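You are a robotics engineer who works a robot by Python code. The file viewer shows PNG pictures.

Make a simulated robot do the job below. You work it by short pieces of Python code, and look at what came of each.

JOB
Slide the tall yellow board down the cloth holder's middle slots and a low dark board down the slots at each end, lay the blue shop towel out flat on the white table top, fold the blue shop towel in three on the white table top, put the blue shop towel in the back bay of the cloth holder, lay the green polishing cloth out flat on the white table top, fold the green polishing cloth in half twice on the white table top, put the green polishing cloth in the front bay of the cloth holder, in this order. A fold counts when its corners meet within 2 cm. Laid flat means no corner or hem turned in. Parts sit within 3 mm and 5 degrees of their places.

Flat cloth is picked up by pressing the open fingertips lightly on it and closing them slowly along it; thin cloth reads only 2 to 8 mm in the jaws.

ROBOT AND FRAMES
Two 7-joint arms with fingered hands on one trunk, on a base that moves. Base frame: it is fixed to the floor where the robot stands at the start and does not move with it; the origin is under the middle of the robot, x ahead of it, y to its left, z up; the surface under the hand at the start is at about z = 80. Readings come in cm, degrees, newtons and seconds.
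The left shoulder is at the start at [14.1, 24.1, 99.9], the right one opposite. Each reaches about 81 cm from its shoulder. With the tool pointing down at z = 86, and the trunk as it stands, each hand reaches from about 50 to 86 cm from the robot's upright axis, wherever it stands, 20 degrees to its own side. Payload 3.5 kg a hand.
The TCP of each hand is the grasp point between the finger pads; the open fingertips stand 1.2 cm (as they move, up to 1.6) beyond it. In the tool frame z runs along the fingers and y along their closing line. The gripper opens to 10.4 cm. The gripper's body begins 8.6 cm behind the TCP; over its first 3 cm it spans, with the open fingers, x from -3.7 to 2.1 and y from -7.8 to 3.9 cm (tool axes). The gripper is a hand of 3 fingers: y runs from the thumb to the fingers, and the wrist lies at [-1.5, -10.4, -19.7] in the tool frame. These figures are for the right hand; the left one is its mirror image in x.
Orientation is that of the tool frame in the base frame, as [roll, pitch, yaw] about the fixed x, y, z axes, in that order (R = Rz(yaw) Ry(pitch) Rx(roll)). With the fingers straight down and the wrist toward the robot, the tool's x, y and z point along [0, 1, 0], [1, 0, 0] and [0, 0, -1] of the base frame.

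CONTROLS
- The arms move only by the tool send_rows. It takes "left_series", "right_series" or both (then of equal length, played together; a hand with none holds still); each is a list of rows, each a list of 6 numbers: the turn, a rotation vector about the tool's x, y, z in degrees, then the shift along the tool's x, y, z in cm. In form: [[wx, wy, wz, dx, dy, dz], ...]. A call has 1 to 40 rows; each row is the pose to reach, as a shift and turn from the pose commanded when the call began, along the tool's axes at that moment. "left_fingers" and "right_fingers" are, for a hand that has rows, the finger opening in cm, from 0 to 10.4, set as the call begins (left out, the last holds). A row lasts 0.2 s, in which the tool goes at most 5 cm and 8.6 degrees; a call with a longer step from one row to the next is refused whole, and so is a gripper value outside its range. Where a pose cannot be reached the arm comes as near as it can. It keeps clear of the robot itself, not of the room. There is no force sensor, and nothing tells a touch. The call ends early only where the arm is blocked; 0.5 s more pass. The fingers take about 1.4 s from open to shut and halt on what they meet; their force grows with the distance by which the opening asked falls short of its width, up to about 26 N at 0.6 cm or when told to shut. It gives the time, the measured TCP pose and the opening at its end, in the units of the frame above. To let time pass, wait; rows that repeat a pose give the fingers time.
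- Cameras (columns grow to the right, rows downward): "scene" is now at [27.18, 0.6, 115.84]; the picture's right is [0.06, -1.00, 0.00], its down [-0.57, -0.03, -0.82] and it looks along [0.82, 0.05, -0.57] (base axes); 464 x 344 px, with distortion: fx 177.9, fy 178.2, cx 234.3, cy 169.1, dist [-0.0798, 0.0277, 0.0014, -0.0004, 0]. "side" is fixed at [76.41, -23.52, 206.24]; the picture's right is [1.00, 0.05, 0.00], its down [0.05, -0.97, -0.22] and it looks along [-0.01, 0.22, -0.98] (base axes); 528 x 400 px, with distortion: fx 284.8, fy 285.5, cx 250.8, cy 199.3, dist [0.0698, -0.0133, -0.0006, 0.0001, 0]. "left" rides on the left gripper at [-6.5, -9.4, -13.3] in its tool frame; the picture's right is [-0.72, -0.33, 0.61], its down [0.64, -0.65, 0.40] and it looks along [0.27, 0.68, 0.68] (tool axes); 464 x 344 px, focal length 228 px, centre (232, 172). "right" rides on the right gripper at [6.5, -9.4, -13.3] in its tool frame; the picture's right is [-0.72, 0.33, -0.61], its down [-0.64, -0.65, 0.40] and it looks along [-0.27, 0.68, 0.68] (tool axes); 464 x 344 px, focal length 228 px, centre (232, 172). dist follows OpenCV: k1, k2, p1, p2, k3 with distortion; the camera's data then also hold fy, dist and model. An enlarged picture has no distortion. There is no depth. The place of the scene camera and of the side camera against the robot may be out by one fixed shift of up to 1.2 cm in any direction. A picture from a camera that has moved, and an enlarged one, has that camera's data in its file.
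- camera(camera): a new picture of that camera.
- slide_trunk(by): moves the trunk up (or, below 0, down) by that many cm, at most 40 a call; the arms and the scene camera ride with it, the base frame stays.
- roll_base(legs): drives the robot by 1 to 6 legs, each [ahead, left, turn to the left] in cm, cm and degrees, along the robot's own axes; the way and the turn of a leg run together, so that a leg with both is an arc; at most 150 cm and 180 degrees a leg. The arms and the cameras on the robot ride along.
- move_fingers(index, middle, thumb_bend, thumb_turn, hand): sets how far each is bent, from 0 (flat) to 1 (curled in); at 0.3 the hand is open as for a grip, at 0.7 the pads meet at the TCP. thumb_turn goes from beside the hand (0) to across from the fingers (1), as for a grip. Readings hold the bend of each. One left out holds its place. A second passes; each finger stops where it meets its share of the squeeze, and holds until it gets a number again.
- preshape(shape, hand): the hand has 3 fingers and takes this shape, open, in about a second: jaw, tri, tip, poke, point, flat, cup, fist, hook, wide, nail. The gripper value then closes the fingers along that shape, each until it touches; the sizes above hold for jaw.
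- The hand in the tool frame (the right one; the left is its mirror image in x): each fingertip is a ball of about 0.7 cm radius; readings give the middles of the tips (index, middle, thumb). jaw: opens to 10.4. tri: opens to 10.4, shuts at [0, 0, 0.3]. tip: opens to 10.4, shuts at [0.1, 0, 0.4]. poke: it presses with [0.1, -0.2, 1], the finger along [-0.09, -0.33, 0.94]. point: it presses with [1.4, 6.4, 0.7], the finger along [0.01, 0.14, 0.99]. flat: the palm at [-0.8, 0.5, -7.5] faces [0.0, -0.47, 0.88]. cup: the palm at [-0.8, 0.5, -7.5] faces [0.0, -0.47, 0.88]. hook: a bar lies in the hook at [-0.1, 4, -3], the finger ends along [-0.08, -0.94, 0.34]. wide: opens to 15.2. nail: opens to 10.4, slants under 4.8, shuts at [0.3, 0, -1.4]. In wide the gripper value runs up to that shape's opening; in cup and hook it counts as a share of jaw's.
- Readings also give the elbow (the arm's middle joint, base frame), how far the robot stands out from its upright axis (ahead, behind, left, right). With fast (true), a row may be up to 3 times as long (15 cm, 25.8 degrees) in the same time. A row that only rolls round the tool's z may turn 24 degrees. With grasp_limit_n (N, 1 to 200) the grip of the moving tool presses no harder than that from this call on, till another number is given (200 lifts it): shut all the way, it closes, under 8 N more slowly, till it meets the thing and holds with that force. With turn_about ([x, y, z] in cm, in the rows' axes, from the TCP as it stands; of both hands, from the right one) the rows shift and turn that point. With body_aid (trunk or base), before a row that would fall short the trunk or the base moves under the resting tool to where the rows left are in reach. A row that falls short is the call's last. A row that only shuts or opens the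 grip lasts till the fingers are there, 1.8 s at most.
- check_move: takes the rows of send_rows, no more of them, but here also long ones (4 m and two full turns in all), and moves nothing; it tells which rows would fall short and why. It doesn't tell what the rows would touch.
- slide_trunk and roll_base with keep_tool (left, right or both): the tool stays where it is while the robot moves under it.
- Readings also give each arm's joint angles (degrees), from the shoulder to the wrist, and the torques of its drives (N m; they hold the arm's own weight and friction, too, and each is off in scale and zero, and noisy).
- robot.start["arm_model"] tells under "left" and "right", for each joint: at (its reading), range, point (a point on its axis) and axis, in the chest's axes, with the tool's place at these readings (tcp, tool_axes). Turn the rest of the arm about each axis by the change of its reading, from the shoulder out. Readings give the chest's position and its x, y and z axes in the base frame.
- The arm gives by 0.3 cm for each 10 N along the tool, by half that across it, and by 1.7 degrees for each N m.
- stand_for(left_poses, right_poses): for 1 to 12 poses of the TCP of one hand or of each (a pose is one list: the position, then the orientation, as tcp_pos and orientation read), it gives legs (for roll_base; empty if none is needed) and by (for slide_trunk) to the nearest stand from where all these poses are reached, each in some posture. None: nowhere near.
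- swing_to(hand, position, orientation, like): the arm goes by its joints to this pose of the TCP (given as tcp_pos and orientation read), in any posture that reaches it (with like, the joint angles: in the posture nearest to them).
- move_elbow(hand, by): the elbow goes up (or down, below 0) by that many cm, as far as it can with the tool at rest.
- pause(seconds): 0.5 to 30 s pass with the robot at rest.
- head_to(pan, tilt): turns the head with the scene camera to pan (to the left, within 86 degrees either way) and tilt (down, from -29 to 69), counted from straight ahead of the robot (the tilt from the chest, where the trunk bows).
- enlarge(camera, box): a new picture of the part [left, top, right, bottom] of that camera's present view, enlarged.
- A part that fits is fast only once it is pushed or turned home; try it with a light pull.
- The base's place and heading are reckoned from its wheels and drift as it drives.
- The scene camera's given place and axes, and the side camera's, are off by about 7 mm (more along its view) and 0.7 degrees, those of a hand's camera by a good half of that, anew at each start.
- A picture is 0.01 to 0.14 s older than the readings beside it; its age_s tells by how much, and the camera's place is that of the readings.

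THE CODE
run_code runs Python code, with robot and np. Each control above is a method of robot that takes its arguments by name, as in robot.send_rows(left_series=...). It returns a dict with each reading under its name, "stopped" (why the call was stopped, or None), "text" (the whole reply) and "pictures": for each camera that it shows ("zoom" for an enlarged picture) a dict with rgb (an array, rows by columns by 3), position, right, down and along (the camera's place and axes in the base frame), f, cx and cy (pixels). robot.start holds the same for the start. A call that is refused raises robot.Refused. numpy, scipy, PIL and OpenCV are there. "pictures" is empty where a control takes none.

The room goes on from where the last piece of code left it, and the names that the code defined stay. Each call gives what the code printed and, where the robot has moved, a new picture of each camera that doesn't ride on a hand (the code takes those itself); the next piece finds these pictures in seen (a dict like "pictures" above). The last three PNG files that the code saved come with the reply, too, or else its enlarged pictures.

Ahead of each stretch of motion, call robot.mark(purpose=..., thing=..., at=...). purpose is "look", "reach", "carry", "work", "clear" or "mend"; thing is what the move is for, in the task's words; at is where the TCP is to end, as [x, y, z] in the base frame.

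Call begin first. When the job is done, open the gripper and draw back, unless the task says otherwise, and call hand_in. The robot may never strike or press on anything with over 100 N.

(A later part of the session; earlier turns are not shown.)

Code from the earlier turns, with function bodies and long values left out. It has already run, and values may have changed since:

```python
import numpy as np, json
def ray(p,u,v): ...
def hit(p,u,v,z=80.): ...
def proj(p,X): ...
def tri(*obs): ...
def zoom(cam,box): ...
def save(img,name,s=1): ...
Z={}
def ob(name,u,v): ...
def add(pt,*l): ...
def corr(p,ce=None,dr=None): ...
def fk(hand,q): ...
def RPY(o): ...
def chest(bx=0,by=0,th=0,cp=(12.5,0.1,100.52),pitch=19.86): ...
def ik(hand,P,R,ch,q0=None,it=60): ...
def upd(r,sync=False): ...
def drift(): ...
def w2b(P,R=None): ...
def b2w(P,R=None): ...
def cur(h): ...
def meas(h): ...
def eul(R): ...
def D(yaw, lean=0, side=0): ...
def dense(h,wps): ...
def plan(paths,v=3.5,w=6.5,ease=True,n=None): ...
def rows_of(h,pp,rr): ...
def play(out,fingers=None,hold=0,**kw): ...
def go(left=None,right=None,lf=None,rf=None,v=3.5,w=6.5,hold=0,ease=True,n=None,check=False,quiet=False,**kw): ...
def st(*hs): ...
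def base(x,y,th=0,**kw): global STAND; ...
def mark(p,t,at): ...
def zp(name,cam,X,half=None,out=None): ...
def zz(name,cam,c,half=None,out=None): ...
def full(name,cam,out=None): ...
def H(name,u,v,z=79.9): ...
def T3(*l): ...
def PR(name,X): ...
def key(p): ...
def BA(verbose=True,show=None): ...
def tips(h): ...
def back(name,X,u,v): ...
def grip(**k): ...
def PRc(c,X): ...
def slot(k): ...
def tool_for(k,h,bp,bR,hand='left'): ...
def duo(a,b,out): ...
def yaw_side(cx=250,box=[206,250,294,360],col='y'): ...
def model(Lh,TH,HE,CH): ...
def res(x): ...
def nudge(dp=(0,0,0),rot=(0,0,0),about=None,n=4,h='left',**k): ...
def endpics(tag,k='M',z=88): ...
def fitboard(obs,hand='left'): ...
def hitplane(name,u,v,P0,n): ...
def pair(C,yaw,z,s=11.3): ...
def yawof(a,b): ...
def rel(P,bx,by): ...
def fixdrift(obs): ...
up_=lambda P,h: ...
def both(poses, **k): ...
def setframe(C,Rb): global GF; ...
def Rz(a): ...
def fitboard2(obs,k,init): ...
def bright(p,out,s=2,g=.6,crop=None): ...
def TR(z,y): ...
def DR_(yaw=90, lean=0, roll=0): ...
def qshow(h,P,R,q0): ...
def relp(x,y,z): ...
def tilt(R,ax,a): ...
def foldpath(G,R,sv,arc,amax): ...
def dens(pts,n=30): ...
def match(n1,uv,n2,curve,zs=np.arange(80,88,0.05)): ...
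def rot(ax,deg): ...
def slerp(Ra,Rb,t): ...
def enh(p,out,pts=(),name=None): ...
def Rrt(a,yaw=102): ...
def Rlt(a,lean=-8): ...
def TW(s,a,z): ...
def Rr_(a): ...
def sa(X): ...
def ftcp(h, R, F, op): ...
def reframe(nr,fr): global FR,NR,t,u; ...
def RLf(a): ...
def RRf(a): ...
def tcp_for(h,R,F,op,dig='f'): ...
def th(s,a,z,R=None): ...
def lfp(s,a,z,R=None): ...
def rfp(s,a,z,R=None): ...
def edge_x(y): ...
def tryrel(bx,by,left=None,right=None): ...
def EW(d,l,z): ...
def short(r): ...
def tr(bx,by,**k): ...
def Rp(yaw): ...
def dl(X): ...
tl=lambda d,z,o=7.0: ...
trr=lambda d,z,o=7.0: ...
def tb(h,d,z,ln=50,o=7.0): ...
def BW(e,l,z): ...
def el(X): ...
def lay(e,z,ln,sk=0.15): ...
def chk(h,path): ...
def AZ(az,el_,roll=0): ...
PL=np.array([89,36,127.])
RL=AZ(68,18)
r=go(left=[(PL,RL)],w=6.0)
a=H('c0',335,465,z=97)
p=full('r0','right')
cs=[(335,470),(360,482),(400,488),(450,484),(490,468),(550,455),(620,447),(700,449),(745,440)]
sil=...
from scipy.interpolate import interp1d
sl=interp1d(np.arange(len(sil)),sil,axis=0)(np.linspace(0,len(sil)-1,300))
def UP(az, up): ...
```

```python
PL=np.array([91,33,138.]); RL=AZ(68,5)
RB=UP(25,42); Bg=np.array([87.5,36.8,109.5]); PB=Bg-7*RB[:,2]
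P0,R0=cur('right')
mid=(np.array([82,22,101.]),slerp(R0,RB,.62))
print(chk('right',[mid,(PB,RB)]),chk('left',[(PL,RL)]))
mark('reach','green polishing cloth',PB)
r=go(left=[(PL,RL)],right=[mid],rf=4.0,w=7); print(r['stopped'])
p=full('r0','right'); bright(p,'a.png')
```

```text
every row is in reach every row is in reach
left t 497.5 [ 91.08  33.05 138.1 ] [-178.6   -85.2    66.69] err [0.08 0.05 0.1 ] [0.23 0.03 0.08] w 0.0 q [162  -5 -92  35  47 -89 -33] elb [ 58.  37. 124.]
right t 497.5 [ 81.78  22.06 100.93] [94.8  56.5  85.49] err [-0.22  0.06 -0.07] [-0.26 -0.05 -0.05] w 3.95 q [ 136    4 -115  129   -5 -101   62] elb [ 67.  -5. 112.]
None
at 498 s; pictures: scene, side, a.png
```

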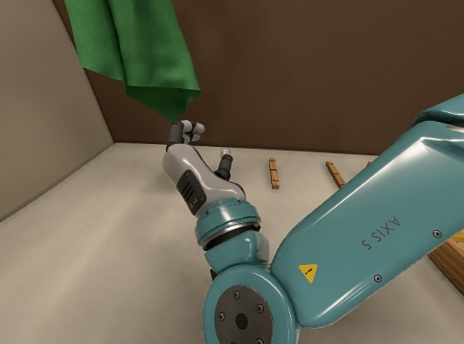

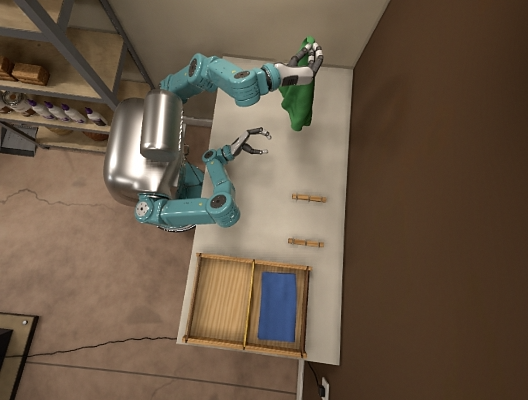

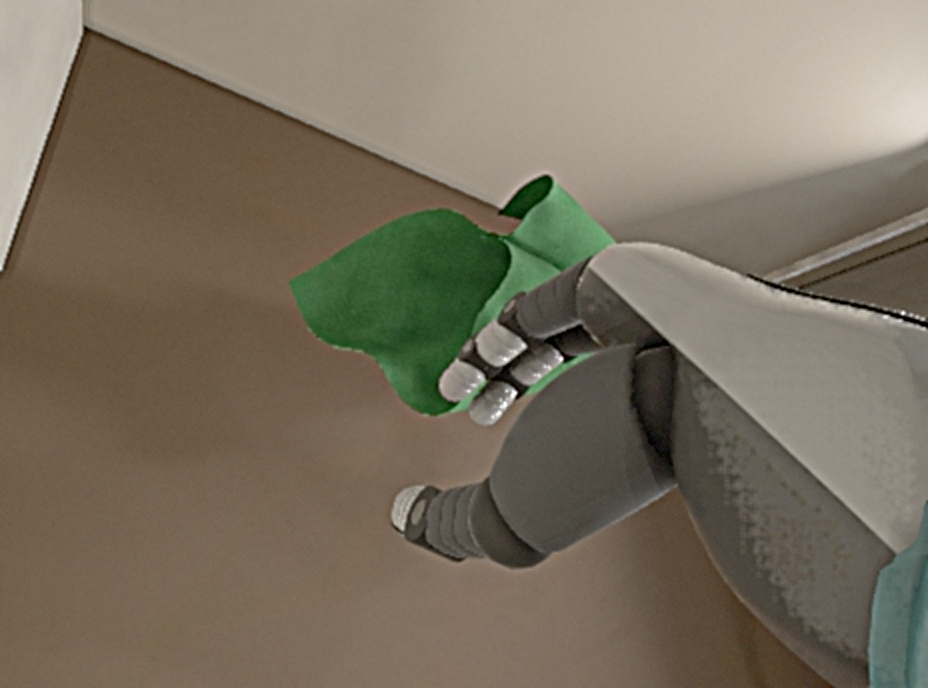

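```python
p=zz('r1','right',np.array([500,240])/2,40); enh(p,'a.png')
p=zp('c1','scene',np.array([89,35,106]),half=70); enh(p,'b.png')
p=zp('c2','scene',np.array([87.5,36.8,109.5]),half=25); enh(p,'c.png')
```

```text
at 498 s; pictures: a.png, b.png, c.png
```

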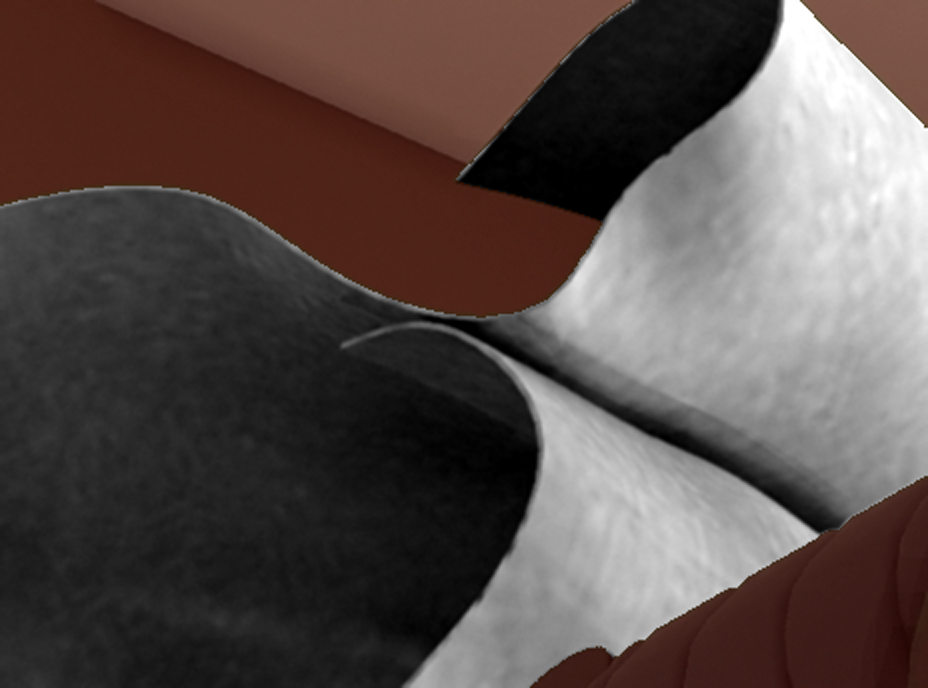

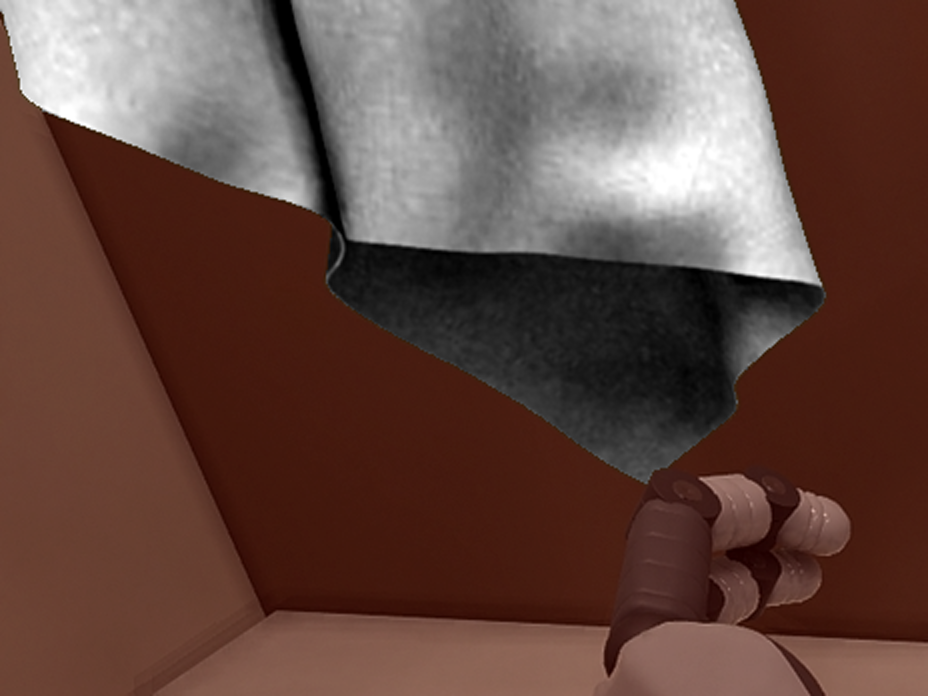

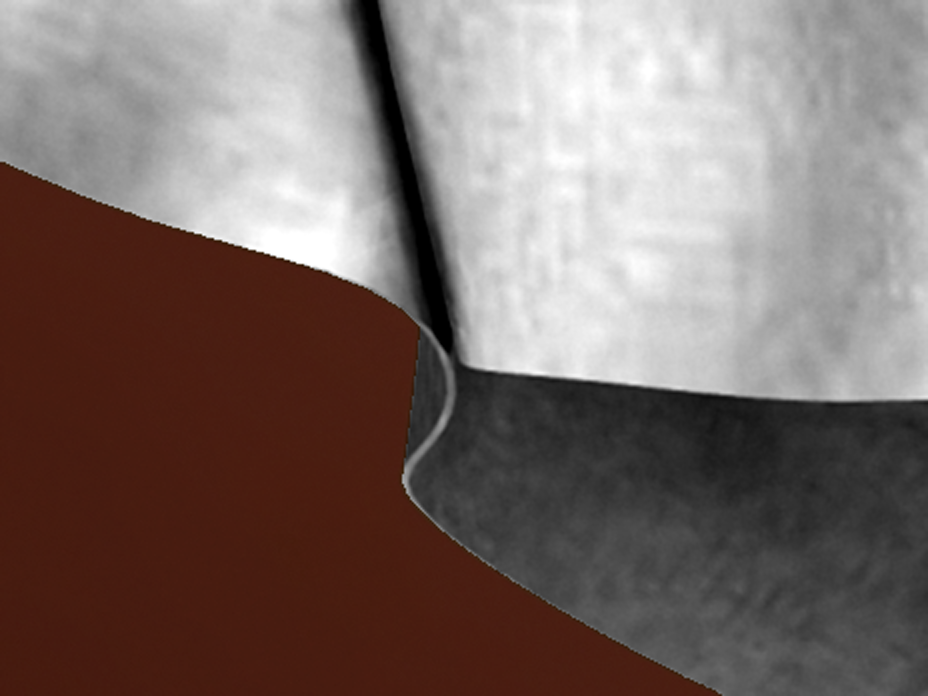

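```python
print('C',T3(('c1',648,483),('r0',290,283)))
A_=meas('left')[0]
def ray(name,uv):
    c=corr(Z[name]); o=np.array(c['position']); a=H(name,*uv,z=o[2]+(5 if name.startswith('r') else -5)); d=a-o; return o,d/np.linalg.norm(d)
hem=np.array([(458,350),(465,366),(560,375),(650,386),(760,398),(840,402),(928,400)],float)
hl=interp1d(np.arange(len(hem)),hem,axis=0)(np.linspace(0,len(hem)-1,300))
for uv in [(343,347),(380,330),(420,323),(460,333),(500,358),(528,395),(541,445),(532,505),(505,560),(470,610),(410,686)]:
    best=[]
    for z in np.arange(105,113,.05):
        X=H('r1',*uv,z=z); q=np.array(PR('c2',X)).ravel()[:2]; best.append((np.linalg.norm(hl-q,axis=1).min(),z,X))
    b=min(best,key=lambda t:t[0]); X2=H('r1',*uv,z=109.2)
    print(uv,round(b[0],1),b[2].round(1),np.linalg.norm(b[2]-A_).round(1),'| z109.2',X2.round(1),np.linalg.norm(X2-A_).round(1),np.array(PR('c2',X2)).round())
hem=np.array([(0,162),(120,207),(250,248),(340,277),(400,307),(435,340),(452,385),(440,425),(405,478),(440,525),(560,603),(720,693)],float)
hl=interp1d(np.arange(len(hem)),hem,axis=0)(np.linspace(0,len(hem)-1,400))
print('left pleat')
for uv in [(660,160),(605,220),(560,295),(480,317),(400,305),(300,255),(200,197),(100,188)]:
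    best=[]
    for z in np.arange(102,113,.05):
        X=H('r1',*uv,z=z); q=np.array(PR('c2',X)).ravel()[:2]; best.append((np.linalg.norm(hl-q,axis=1).min(),z,X))
    b=min(best,key=lambda t:t[0]); print(uv,round(b[0],1),b[2].round(1),np.linalg.norm(b[2]-A_).round(1))
print(corr(Z['r1'])['position'])
```

```text
C (array([98.31, 34.51, 98.75]), [0.1340052214165078, 0.13400522141652385])
Traceback (most recent call last):
  File "code274", line 10, in <module>
    X=H('r1',*uv,z=z); q=np.array(PR('c2',X)).ravel()[:2]; best.append((np.linalg.norm(hl-q,axis=1).min(),z,X))
  File "code14", line 102, in H
    def H(name,u,v,z=79.9): return hit(corr(Z[name]),(u+.5)/2-.5,(v+.5)/2-.5,z)
                                   ~~~^^^^^^^^^^^^^^^^^^^^^^^^^^^^^^^^^^^^^^^^^
  File "code2", line 13, in hit
    o,d=ray(p,u,v); return o+d*(z-o[2])/d[2]
        ~~~^^^^^^^
TypeError: ray() takes 2 positional arguments but 3 were given
at 498 s; pictures: none, as the robot has not moved
```

```python
import linecache
src=''.join(linecache.getlines('code2'))
exec(src[src.index('def '+'ray('):src.index('def hit(')],globals())
def hemfit(n1,uvs,n2,curve,zs):
    curve=np.array(curve,float); hl=interp1d(np.arange(len(curve)),curve,axis=0)(np.linspace(0,len(curve)-1,400)); out=[]
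    for uv in uvs:
        best=[]
        for z in zs:
            X=H(n1,*uv,z=z); q=np.array(PR(n2,X)).ravel()[:2]; best.append((np.linalg.norm(hl-q,axis=1).min(),z,X))
        b=min(best,key=lambda t:t[0]); out.append(b[2]); print(uv,round(b[0],1),b[2].round(1),np.linalg.norm(b[2]-A_).round(1))
    return out
uvs=[(343,347),(380,330),(420,323),(460,333),(500,358),(528,395),(541,445),(532,505),(505,560),(470,610),(410,686)]
hemfit('r1',uvs,'c2',[(458,350),(465,366),(560,375),(650,386),(760,398),(840,402),(928,400)],np.arange(105,113,.05))
for z in (108.5,109.2):
  print(z,[ (H('r1',*uv,z=z).round(1).tolist(),np.linalg.norm(H('r1',*uv,z=z)-A_).round(1)) for uv in uvs[:6]])
print('left pleat')
hemfit('r1',[(660,160),(605,220),(560,295),(480,317),(400,305),(300,255),(200,197),(100,188)],'c2',[(0,162),(120,207),(250,248),(340,277),(400,307),(435,340),(452,385),(440,425),(405,478),(440,525),(560,603),(720,693)],np.arange(102,113,.05))
print(corr(Z['r1'])['position'])
```

```text
(343, 347) 1.9 [ 89.2  36.9 108.9] 29.5
(380, 330) 1.9 [ 88.7  36.9 109.1] 29.4
(420, 323) 0.7 [ 88.1  36.7 109.2] 29.3
(460, 333) 1.6 [ 87.5  36.3 109.3] 29.2
(500, 358) 1.2 [ 86.9  35.7 109.3] 29.2
(528, 395) 2.8 [ 86.6  35.1 109.4] 29.1
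(541, 445) 1.1 [ 86.4  34.3 109.3] 29.2
(532, 505) 0.3 [ 86.5  33.6 109.2] 29.2
(505, 560) 0.6 [ 86.9  33.1 109.1] 29.3
(470, 610) 1.5 [ 87.4  32.6 109. ] 29.3
(410, 686) 60.8 [ 88.5  32.1 109. ] 29.2
108.5 [([88.7, 36.5, 108.5], np.float64(29.9)), ([88.0, 36.3, 108.5], np.float64(29.9)), ([87.3, 36.1, 108.5], np.float64(30.0)), ([86.6, 35.6, 108.5], np.float64(30.0)), ([86.0, 35.0, 108.5], np.float64(30.1)), ([85.6, 34.3, 108.5], np.float64(30.1))]
109.2 [([89.5, 37.1, 109.2], np.float64(29.2)), ([88.8, 37.0, 109.2], np.float64(29.3)), ([88.1, 36.7, 109.2], np.float64(29.3)), ([87.4, 36.2, 109.2], np.float64(29.3)), ([86.8, 35.6, 109.2], np.float64(29.3)), ([86.4, 34.9, 109.2], np.float64(29.3))]
left pleat
(660, 160) 1.4 [ 85.6  38.1 110.8] 28.3
(605, 220) 2.6 [ 86.2  37.5 110.4] 28.4
(560, 295) 0.5 [ 86.2  36.2 109.6] 29.0
(480, 317) 2.5 [ 85.1  34.6 107.3] 31.4
(400, 305) 1.7 [ 86.   35.2 107.1] 31.5
(300, 255) 0.6 [ 89.8  38.4 108.8] 29.8
(200, 197) 0.8 [ 90.8  39.5 108. ] 30.8
(100, 188) 0.6 [ 94.7  42.3 109.1] 30.7
[67.53 19.94 90.9 ]
at 498 s; pictures: none, as the robot has not moved
```

```python
print([(j['range']) for j in robot.start['arm_model']['right']['joints']] if 'joints' in robot.start['arm_model']['right'] else robot.start['arm_model']['right'])
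def wrist(h,P,R): return P+R@np.array([-1.5 if h=='right' else 1.5,-10.4,-19.7])
def camp(h,P,R): return P+R@np.array([6.5 if h=='right' else -6.5,-9.4,-13.3])
P0,R0=cur('right'); G=np.array([87.5,36.1,110.8])
for az in (40,55,70):
  for up in (35,45,55):
    R=AZ(az,-up); pre=G-[0,0,4]
    path=[(np.array([82,27,104.5]),slerp(R0,R,.55)),(pre,R),(G,R)]
    print(az,up,wrist('right',*path[0]).round(),wrist('right',*path[1]).round(),chk('right',path)[:150])
```

```text
{'at': [115.44, 54.14, -43.56, 114.7, 81.07, -115.16, 51.19], 'range': [[-66.0, 170.0], [-23.0, 147.0], [-147.0, 147.0], [2.0, 144.0], [-164.0, 164.0], [-115.0, 115.0], [-172.0, 172.0]], 'point': [[2.0, -17.35, 0.0], [2.0, -24.05, 0.0], [6.79, -31.39, 2.28], [18.51, -47.34, 10.16], [19.72, -42.68, 18.19], [18.85, -29.33, 31.58], [23.46, -29.33, 28.57]], 'axis': [[0.0, -1.0, 0.0], [0.4296, 0.0, -0.903], [0.529, -0.8105, 0.2517], [-0.8264, -0.4245, 0.37], [-0.0456, 0.7054, 0.7073], [0.4262, -0.6266, 0.6525], [0.8371, -0.0002, -0.547]], 'slides': [False, False, False, False, False, False, False], 'tcp': [35.37, -27.82, 16.57], 'tool_axes': [[0.0001, 1.0, -0.0002], [0.9407, 0.0, 0.3394], [0.3394, -0.0002, -0.9407]]}
40 35 [64. 19. 94.] [69. 34. 94.] right hand would fall short: row 27, 28, 29, 30, 31, 32 (row 27: joint 2, 7 at its end (1 is at the shoulder); short by 0.4 cm and 3.0 degrees; anothe
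40 45 [65. 19. 92.] [71. 36. 92.] right hand would fall short: row 26, 27, 28, 29, 30, 31, 32, 33 (row 26: joint 7 at its end (1 is at the shoulder); short by 0.9 cm and 6.0 degrees; n
40 55 [67. 18. 90.] [73. 38. 90.] right hand would fall short: row 25, 26, 27, 28, 29, 30, 31, 32, 33, 34 (row 25: joint 7 at its end (1 is at the shoulder); short by 1.2 cm and 7.0 de
55 35 [64. 16. 96.] [70. 30. 94.] right hand would fall short: row 29, 30, 31, 32, 33 (row 29: joint 2, 7 at its end (1 is at the shoulder); short by 0.3 cm and 3.0 degrees; another po
55 45 [66. 16. 94.] [72. 32. 92.] right hand would fall short: row 27, 28, 29, 30, 31, 32, 33, 34 (row 27: joint 7 at its end (1 is at the shoulder); short by 1.0 cm and 6.0 degrees; a
55 55 [62. 30. 94.] [73. 34. 90.] right hand would fall short: row 27, 28, 29, 30, 31 (row 27: joint 2 at its end (1 is at the shoulder); short by 0.7 cm and 3.0 degrees; another postu
70 35 [65. 13. 99.] [73. 25. 94.] every row is in reach
70 45 [63. 25. 92.] [73. 28. 92.] every row is in reach
70 55 [63. 28. 92.] [74. 30. 90.] every row is in reach
at 498 s; pictures: scene, side
```

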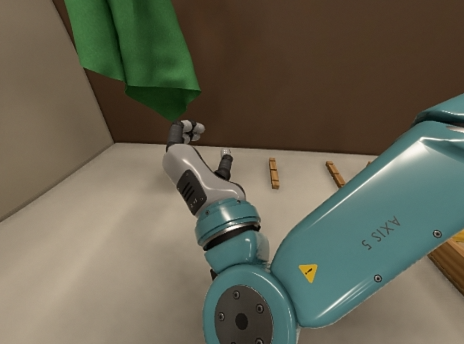

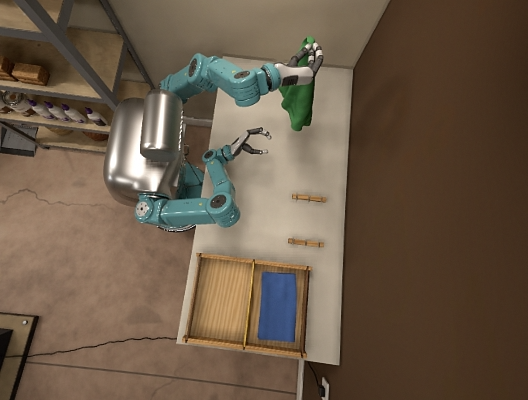

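```python
for az in (35,45,55):
  for up in (45,55,65):
    R=UP(az,up); G=np.array([86.8,35.3,110.6]); pre=G-[0,0,3.8]
    path=[(pre-[2,3,2],slerp(R0,R,.7)),(pre,R),(G,R)]
    print(az,up,wrist('right',*path[0]).round(),wrist('right',*path[1]).round(),camp('right',*path[1]).round(),chk('right',path)[:170])
```

```text
35 45 [73. 18. 93.] [80. 18. 94.] [88. 25. 93.] every row is in reach
35 55 [74. 19. 91.] [83. 20. 92.] [90. 26. 92.] every row is in reach
35 65 [75. 20. 89.] [85. 21. 90.] [92. 28. 92.] every row is in reach
45 45 [75. 17. 92.] [84. 17. 94.] [90. 25. 93.] every row is in reach
45 55 [76. 18. 90.] [85. 19. 92.] [92. 27. 92.] every row is in reach
45 65 [77. 19. 88.] [87. 21. 90.] [94. 29. 92.] every row is in reach
55 45 [77. 16. 92.] [87. 17. 94.] [92. 26. 93.] every row is in reach
55 55 [78. 17. 90.] [88. 19. 92.] [93. 28. 92.] every row is in reach
55 65 [78. 19. 88.] [90. 21. 90.] [95. 30. 92.] every row is in reach
at 498 s; pictures: scene, side
```

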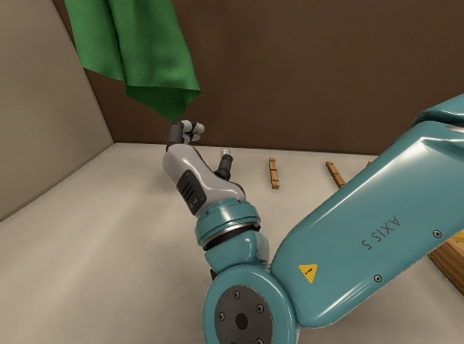

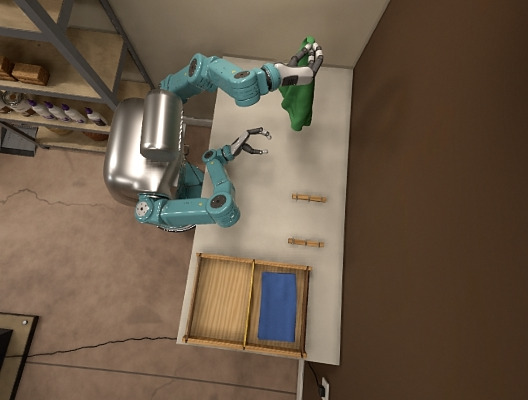

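```python
RB=UP(47,55); G=np.array([86.8,35.3,110.6]); pre=G-[0,0,4.0]
mark('reach','green polishing cloth',G)
r=go(right=[(pre-[1.5,3,1.2],slerp(R0,RB,.72)),(pre,RB)],rf=2.4,w=6); print(r['stopped']); print(tips('right'))
p=full('r0','right'); bright(p,'a.png')
p=zp('r1','right',np.array([87,36,109.]),half=55); enh(p,'b.png')
p=zp('c2','scene',np.array([87,36,109.]),half=28); enh(p,'c.png')
```

```text
right t 501.9 [ 86.72  35.34 106.52] [-0.3  34.8  46.79] err [-0.08  0.04 -0.08] [-0.02 -0.32 -0.04] w 2.18 q [ 113   -5 -116   61 -104  -72   88] elb [ 69.  -1. 101.]
None
[[ 85.83  37.22 106.44]
 [ 84.83  36.13 107.5 ]
 [ 88.33  34.01 106.7 ]]
at 502 s; pictures: scene, side, a.png, b.png, c.png
```

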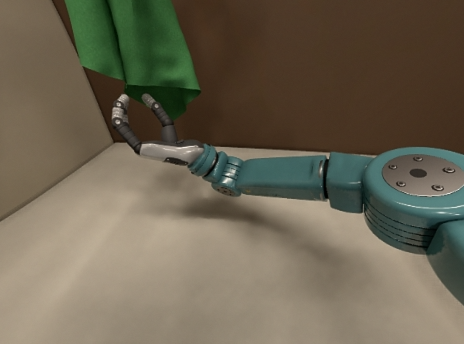

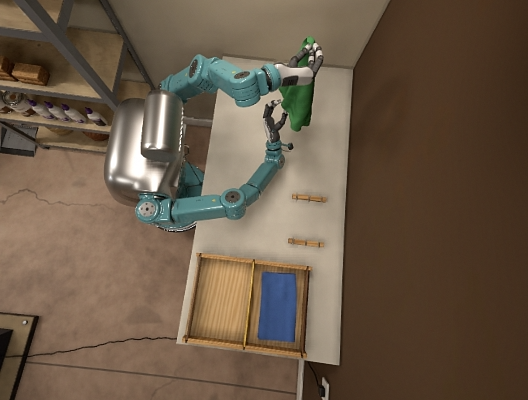

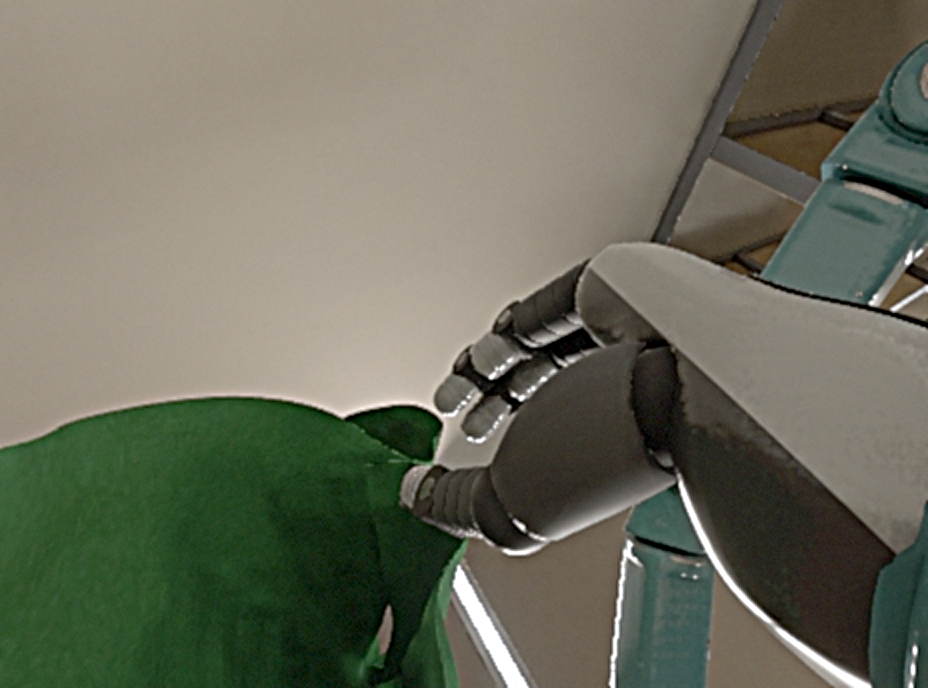

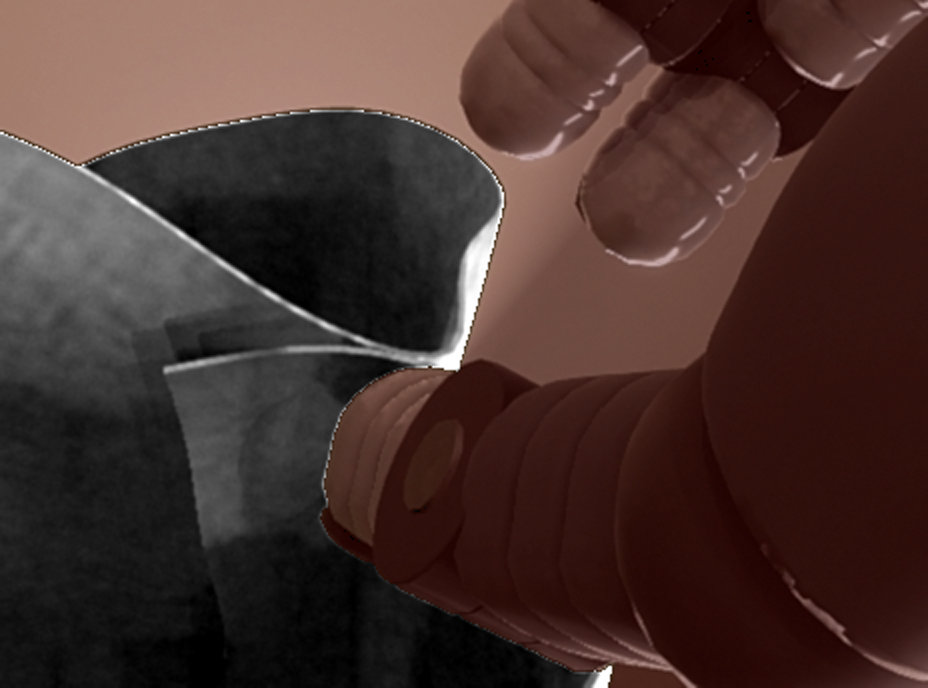

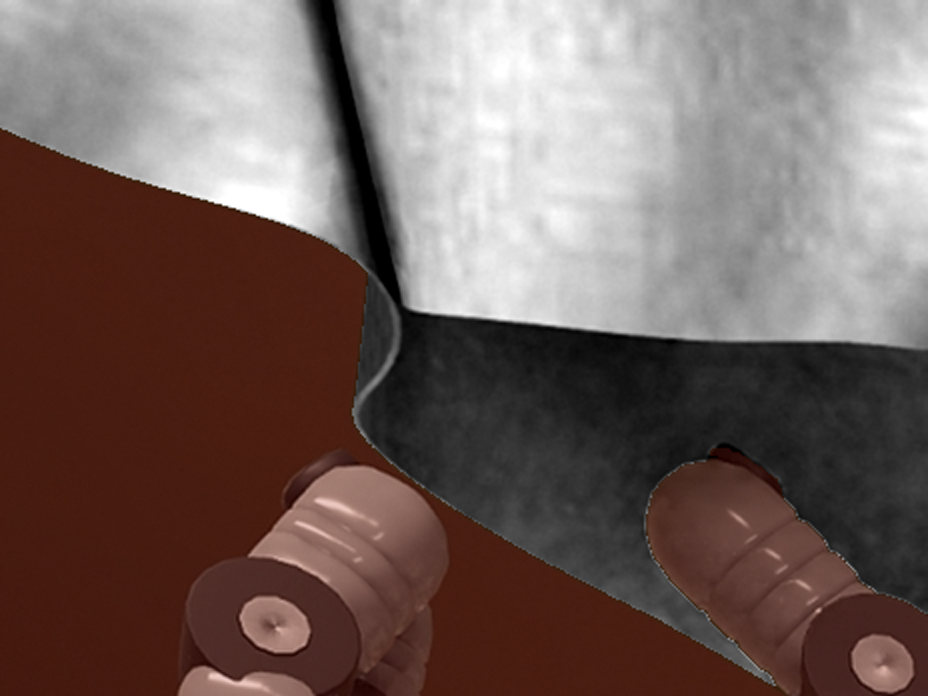

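```python
o1=np.array([67.53,19.94,90.9]); d1=np.array([89.5,37.1,109.2])-o1; d1/=np.linalg.norm(d1)
o2,d2=ray(corr(Z['r1']),(165+.5)/2-.5,(370+.5)/2-.5)
M1=np.eye(3)-np.outer(d1,d1); M2=np.eye(3)-np.outer(d2,d2); XB=np.linalg.solve(M1+M2,M1@o1+M2@o2); print('B',XB,np.linalg.norm(M1@(XB-o1)))
print('flap',[H('r1',*uv,z=XB[2]+.1).round(1).tolist() for uv in [(165,370),(250,354),(330,349),(400,357),(450,365)]])
hemfit('r1',[(500,190),(470,245),(462,300),(445,352),(410,355),(350,335),(270,295),(180,228),(80,165)],'c2',[(0,130),(120,175),(250,212),(320,238),(370,275),(398,310),(398,350),(375,382),(355,410),(375,445),(440,503),(600,597),(780,685)],np.arange(104,113,.05))
for z in (108.5,109.5,110.5): print(z,[H('r1',*uv,z=z).round(1).tolist() for uv in [(462,300),(445,352),(410,355),(350,335),(270,295)]])
for t in tips('right'): print(np.array(PR('c2',t)).round(),np.array(PR('r1',t)).round())
print('front',[H('r0',*uv,z=109.2).round(1).tolist() for uv in [(462,545),(430,590),(425,640)]])
```

```text
B [ 89.75  37.25 109.42] 0.041923367332750365
flap [[89.8, 37.3, 109.5], [88.9, 37.1, 109.5], [88.1, 36.8, 109.5], [87.5, 36.4, 109.5], [87.1, 36.1, 109.5]]
(500, 190) 7.1 [ 85.   38.9 111.2] 28.1
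(470, 245) 0.5 [ 87.3  35.6 106.4] 32.0
(462, 300) 1.4 [ 86.4  37.2 110.3] 28.5
(445, 352) 13.0 [ 88.3  34.1 105.2] 33.0
(410, 355) 18.2 [ 88.5  34.2 105.2] 33.0
(350, 335) 12.1 [ 88.9  34.4 105. ] 33.1
(270, 295) 0.8 [ 89.4  34.9 104.8] 33.3
(180, 228) 0.2 [ 88.9  39.2 110.1] 28.7
(80, 165) 0.3 [ 89.7  40.6 110.2] 28.9
108.5 [[86.9, 36.2, 108.5], [87.3, 35.7, 108.5], [87.7, 35.8, 108.5], [88.1, 36.3, 108.5], [88.7, 37.0, 108.5]]
109.5 [[86.6, 36.7, 109.5], [87.1, 36.2, 109.5], [87.4, 36.4, 109.5], [87.9, 36.8, 109.5], [88.5, 37.6, 109.5]]
110.5 [[86.3, 37.3, 110.5], [86.8, 36.7, 110.5], [87.2, 36.9, 110.5], [87.7, 37.4, 110.5], [88.3, 38.2, 110.5]]
[[385. 622.]] [[529.  66.]]
[[397. 545.]] [[658. 176.]]
[[762. 546.]] [[433. 450.]]
front [[87.5, 32.4, 109.2], [89.3, 31.5, 109.2], [90.1, 30.2, 109.2]]
at 502 s; pictures: none, as the robot has not moved
```

```python
G1=np.array([86.5,34.8,110.9])
r=go(right=[(np.array([86.5,34.8,108.]),RB),(G1,RB)],v=1.2); print(r['stopped']); print(tips('right'))
p=full('r0','right'); bright(p,'a.png')
p=zp('r1','right',np.array([87.3,36,110.]),half=55); enh(p,'b.png')
p=zp('c2','scene',np.array([87,36,110.]),half=28); enh(p,'c.png')
```

```text
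right t 503.8 [ 86.46  34.86 110.69] [-0.2  34.9  46.79] err [-0.04  0.06 -0.21] [-0.04 -0.19 -0.1 ] w 2.18 q [ 114   -1 -107   65 -109  -64   90] elb [ 70.  -2. 101.]
None
[[ 85.57  36.74 110.61]
 [ 84.57  35.66 111.67]
 [ 88.07  33.54 110.86]]
at 504 s; pictures: scene, side, a.png, b.png, c.png
```

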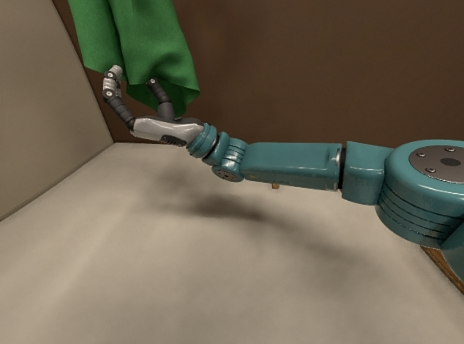

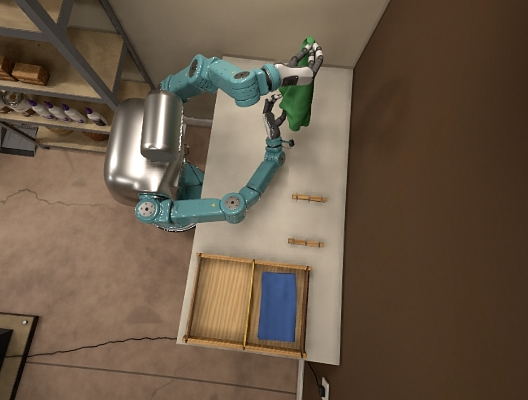

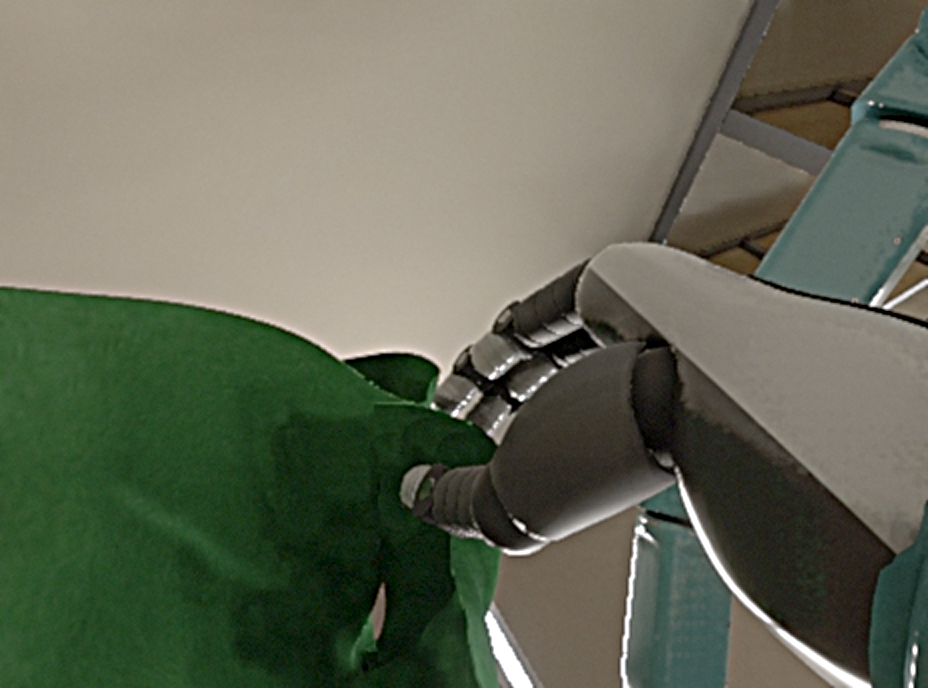

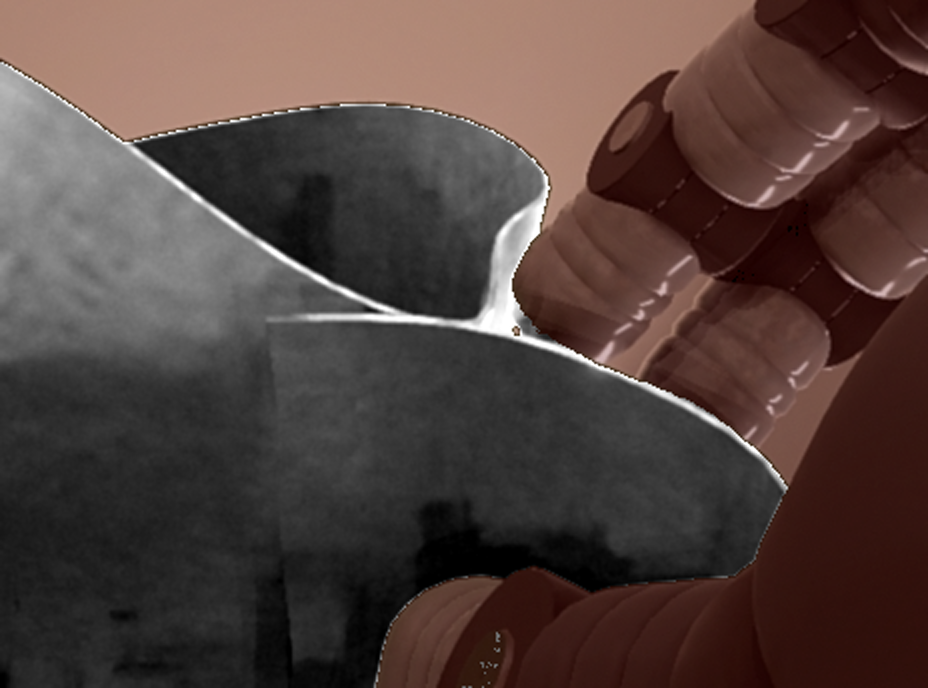

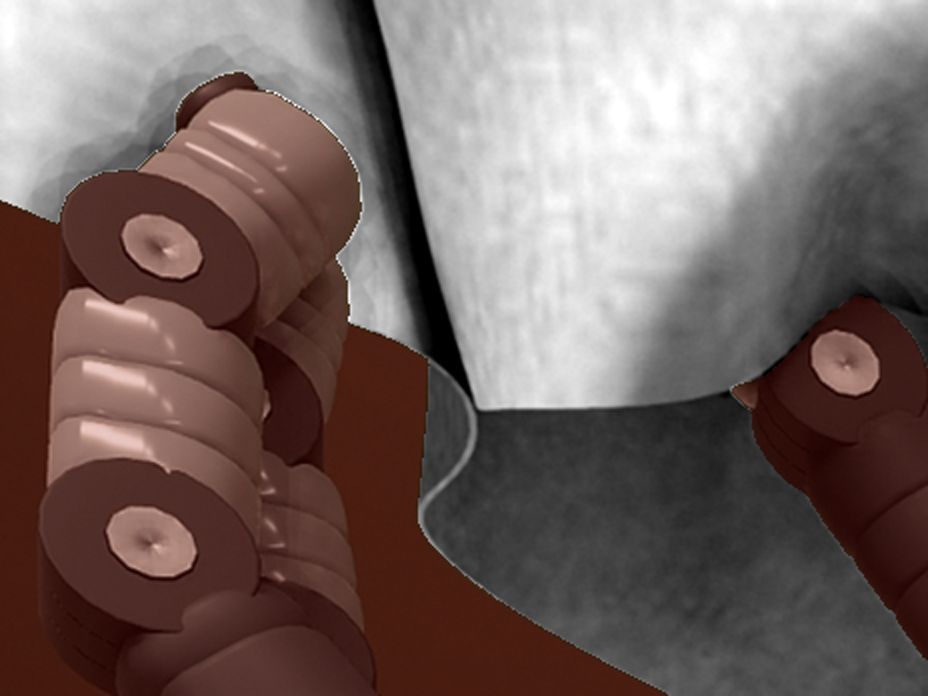

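```python
for z in (108.8,109.3): print(z,'flap',[H('r1',*uv,z=z).round(1).tolist() for uv in [(268,320),(380,318),(480,328),(560,345),(650,385),(740,440),(785,488)]])
print('pleat',[H('r1',*uv,z=109.8).round(1).tolist() for uv in [(500,240),(480,318),(410,314),(300,270),(200,200)]])
for uv in [(268,320),(380,318),(480,328),(560,345),(650,385),(740,440),(785,488)]:
    print([np.array(PR('c2',H('r1',*uv,z=z))).round().ravel().tolist() for z in (108.8,109.3)])
for t in tips('right'): print(np.array(PR('c2',t)).round(),np.array(PR('r1',t)).round())
```

```text
108.8 flap [[89.1, 36.1, 108.8], [88.2, 35.7, 108.8], [87.5, 35.3, 108.8], [87.0, 34.9, 108.8], [86.5, 34.2, 108.8], [86.1, 33.4, 108.8], [86.0, 32.9, 108.8]]
109.3 flap [[89.0, 36.4, 109.3], [88.1, 36.1, 109.3], [87.3, 35.6, 109.3], [86.8, 35.2, 109.3], [86.3, 34.5, 109.3], [85.8, 33.7, 109.3], [85.7, 33.1, 109.3]]
pleat [[86.6, 36.8, 109.8], [87.1, 36.1, 109.8], [87.7, 36.4, 109.8], [88.4, 37.2, 109.8], [89.0, 38.4, 109.8]]
[[597.0, 434.0], [547.0, 388.0]]
[[590.0, 448.0], [539.0, 401.0]]
[[596.0, 460.0], [544.0, 413.0]]
[[611.0, 469.0], [558.0, 422.0]]
[[649.0, 479.0], [598.0, 431.0]]
[[701.0, 487.0], [653.0, 439.0]]
[[747.0, 489.0], [700.0, 441.0]]
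[[304. 300.]] [[593. 266.]]
[[311. 190.]] [[722. 377.]]
[[720. 244.]] [[499. 651.]]
at 504 s; pictures: none, as the robot has not moved
```

```python
G2=np.array([87.5,35.8,111.25]); RB2=UP(36,55)
r=go(right=[(np.array([86.55,34.95,111.15]),UP(44,55)),(G2,RB2)],rf=1.1,n=6); print(r['stopped']); print(tips('right'))
p=zp('r1','right',np.array([87.6,36,110.]),half=55); enh(p,'b.png')
p=zp('c2','scene',np.array([87,36,110.]),half=28); enh(p,'c.png')
```

```text
right t 506.0 [ 87.45  35.75 111.23] [ 0.2  35.   36.29] err [-0.05 -0.05 -0.02] [0.13 0.1  0.17] w 0.79 q [ 112   -1 -102   70 -102  -55   75] elb [ 70.  -3. 101.]
None
[[ 87.42  36.94 111.1 ]
 [ 86.26  36.22 112.21]
 [ 88.21  35.11 111.39]]
at 508 s; pictures: scene, side, b.png, c.png
```

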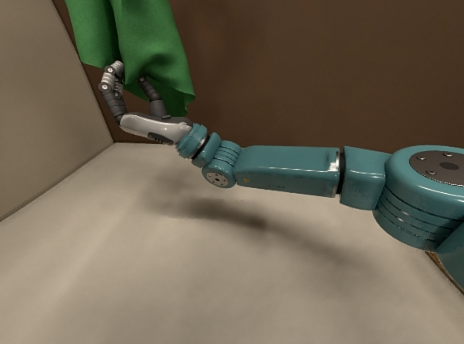

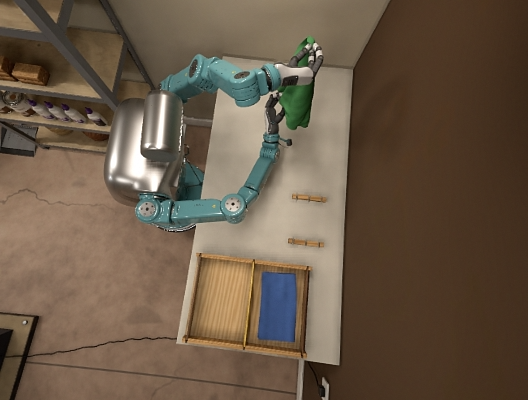

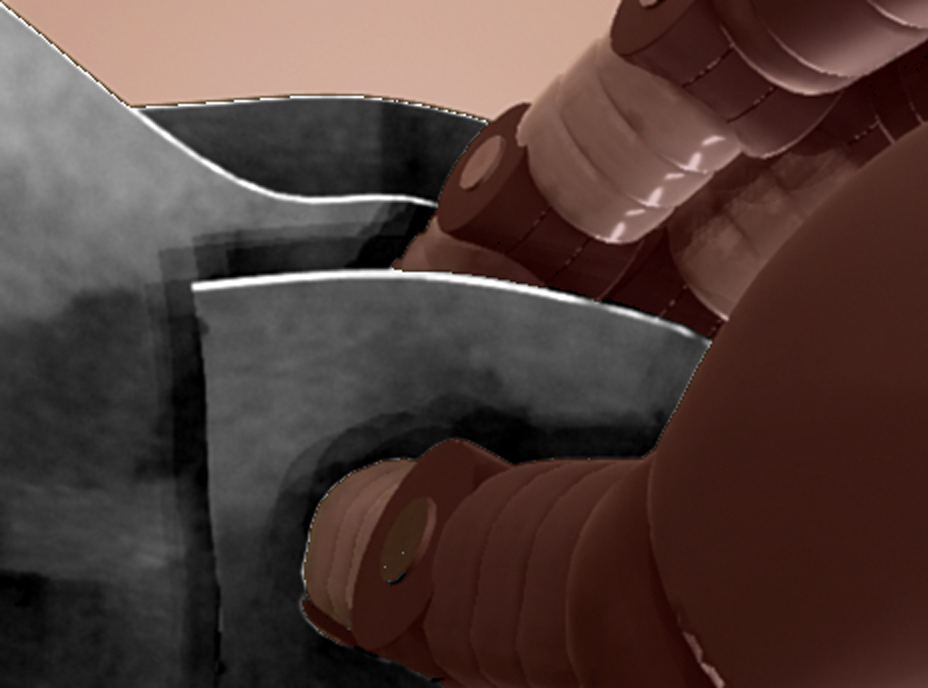

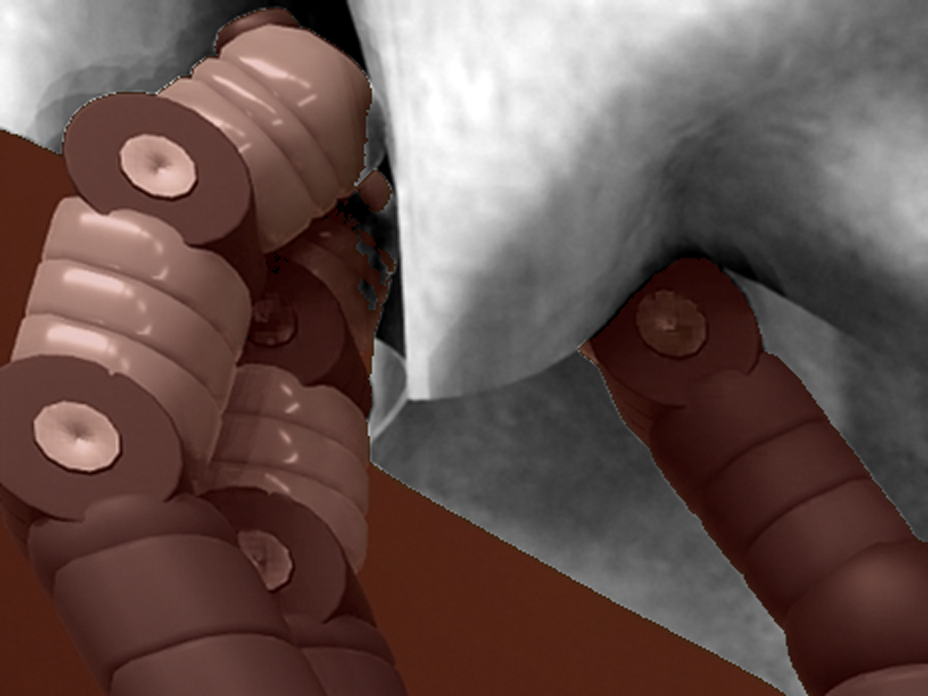

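```python
print(H('r1',193,287,109.5))
G3=G2+[0.3,0.2,0]
r=go(right=[(G3,RB2)],rf=0,n=4); print(r['stopped']); print(tips('right'))
p=zp('r1','right',np.array([87.8,36,110.]),half=55); enh(p,'b.png')
p=zp('c2','scene',np.array([87,36,110.]),half=28); enh(p,'c.png')
# plan of the spread
PLs=np.array([84,36,121.]); PRs=np.array([84,11,121.])
pr=[(np.array([84,32,111.5]),UP(36,50)@RPY([0,0,35])),(np.array([82,24,114.]),UP(45,40)@RPY([0,0,90])),(np.array([83,16,118.]),AZ(58,-15)@RPY([0,0,-40])),(PRs,AZ(72,10)@RPY([0,0,-15]))]
pl=[(np.array([90,34,136.]),slerp(RL,D(95,25),.2)),(np.array([88,35,131.]),slerp(RL,D(95,25),.5)),(np.array([86,36,126.]),slerp(RL,D(95,25),.8)),(PLs,D(95,25))]
for a,b in zip(pr,pl): print(np.linalg.norm(a[0]-b[0]).round(1),wrist('right',*a).round(),wrist('left',*b).round(),camp('right',*a).round(),camp('left',*b).round())
r=go(left=pl,right=pr,check=True)
```

```text
[ 89.8   36.79 109.5 ]
right t 508.9 [ 87.76  35.99 111.25] [ 0.2  35.   36.29] err [-0.04 -0.01  0.  ] [0.13 0.1  0.17] w 0.28 q [ 112   -2 -103   68 -103  -56   76] elb [ 70.  -2. 101.]
None
[[ 87.82  36.92 111.11]
 [ 86.75  36.16 112.16]
 [ 88.28  35.51 111.36]]
25.3 [82. 19. 93.] [ 73.  21. 143.] [86. 29. 94.] [ 76.  23. 133.]
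21.1 [77. 17. 93.] [ 71.  26. 142.] [74. 26. 98.] [ 75.  24. 133.]
21.7 [ 68.   5. 105.] [ 69.  32. 139.] [ 67.  11. 114.] [ 73.  26. 132.]
25.0 [ 69.  -5. 120.] [ 66.  36. 134.] [ 70.   3. 127.] [ 70.  28. 129.]
check 37 right hand would fall short: row 36, 37 (row 36: joint 1, 5 at its end (1 is at the shoulder); short by 0.2 cm and 46.0 degrees; another posture of the arm reaches the last pose; with body_aid the robot looks for a place from which the rows are in reach)
left fingertips at the last pose, as now bent (base frame): [[82.4, 37.8, 120.8], [82.8, 39.4, 120.9], [81.5, 38.7, 120.5]]
right fingertips at the last pose, as now bent (base frame): [[83.3, 13.5, 121.7], [83.6, 13.1, 120.0], [82.1, 13.6, 120.8]]
at 513 s; pictures: scene, side, b.png, c.png
```

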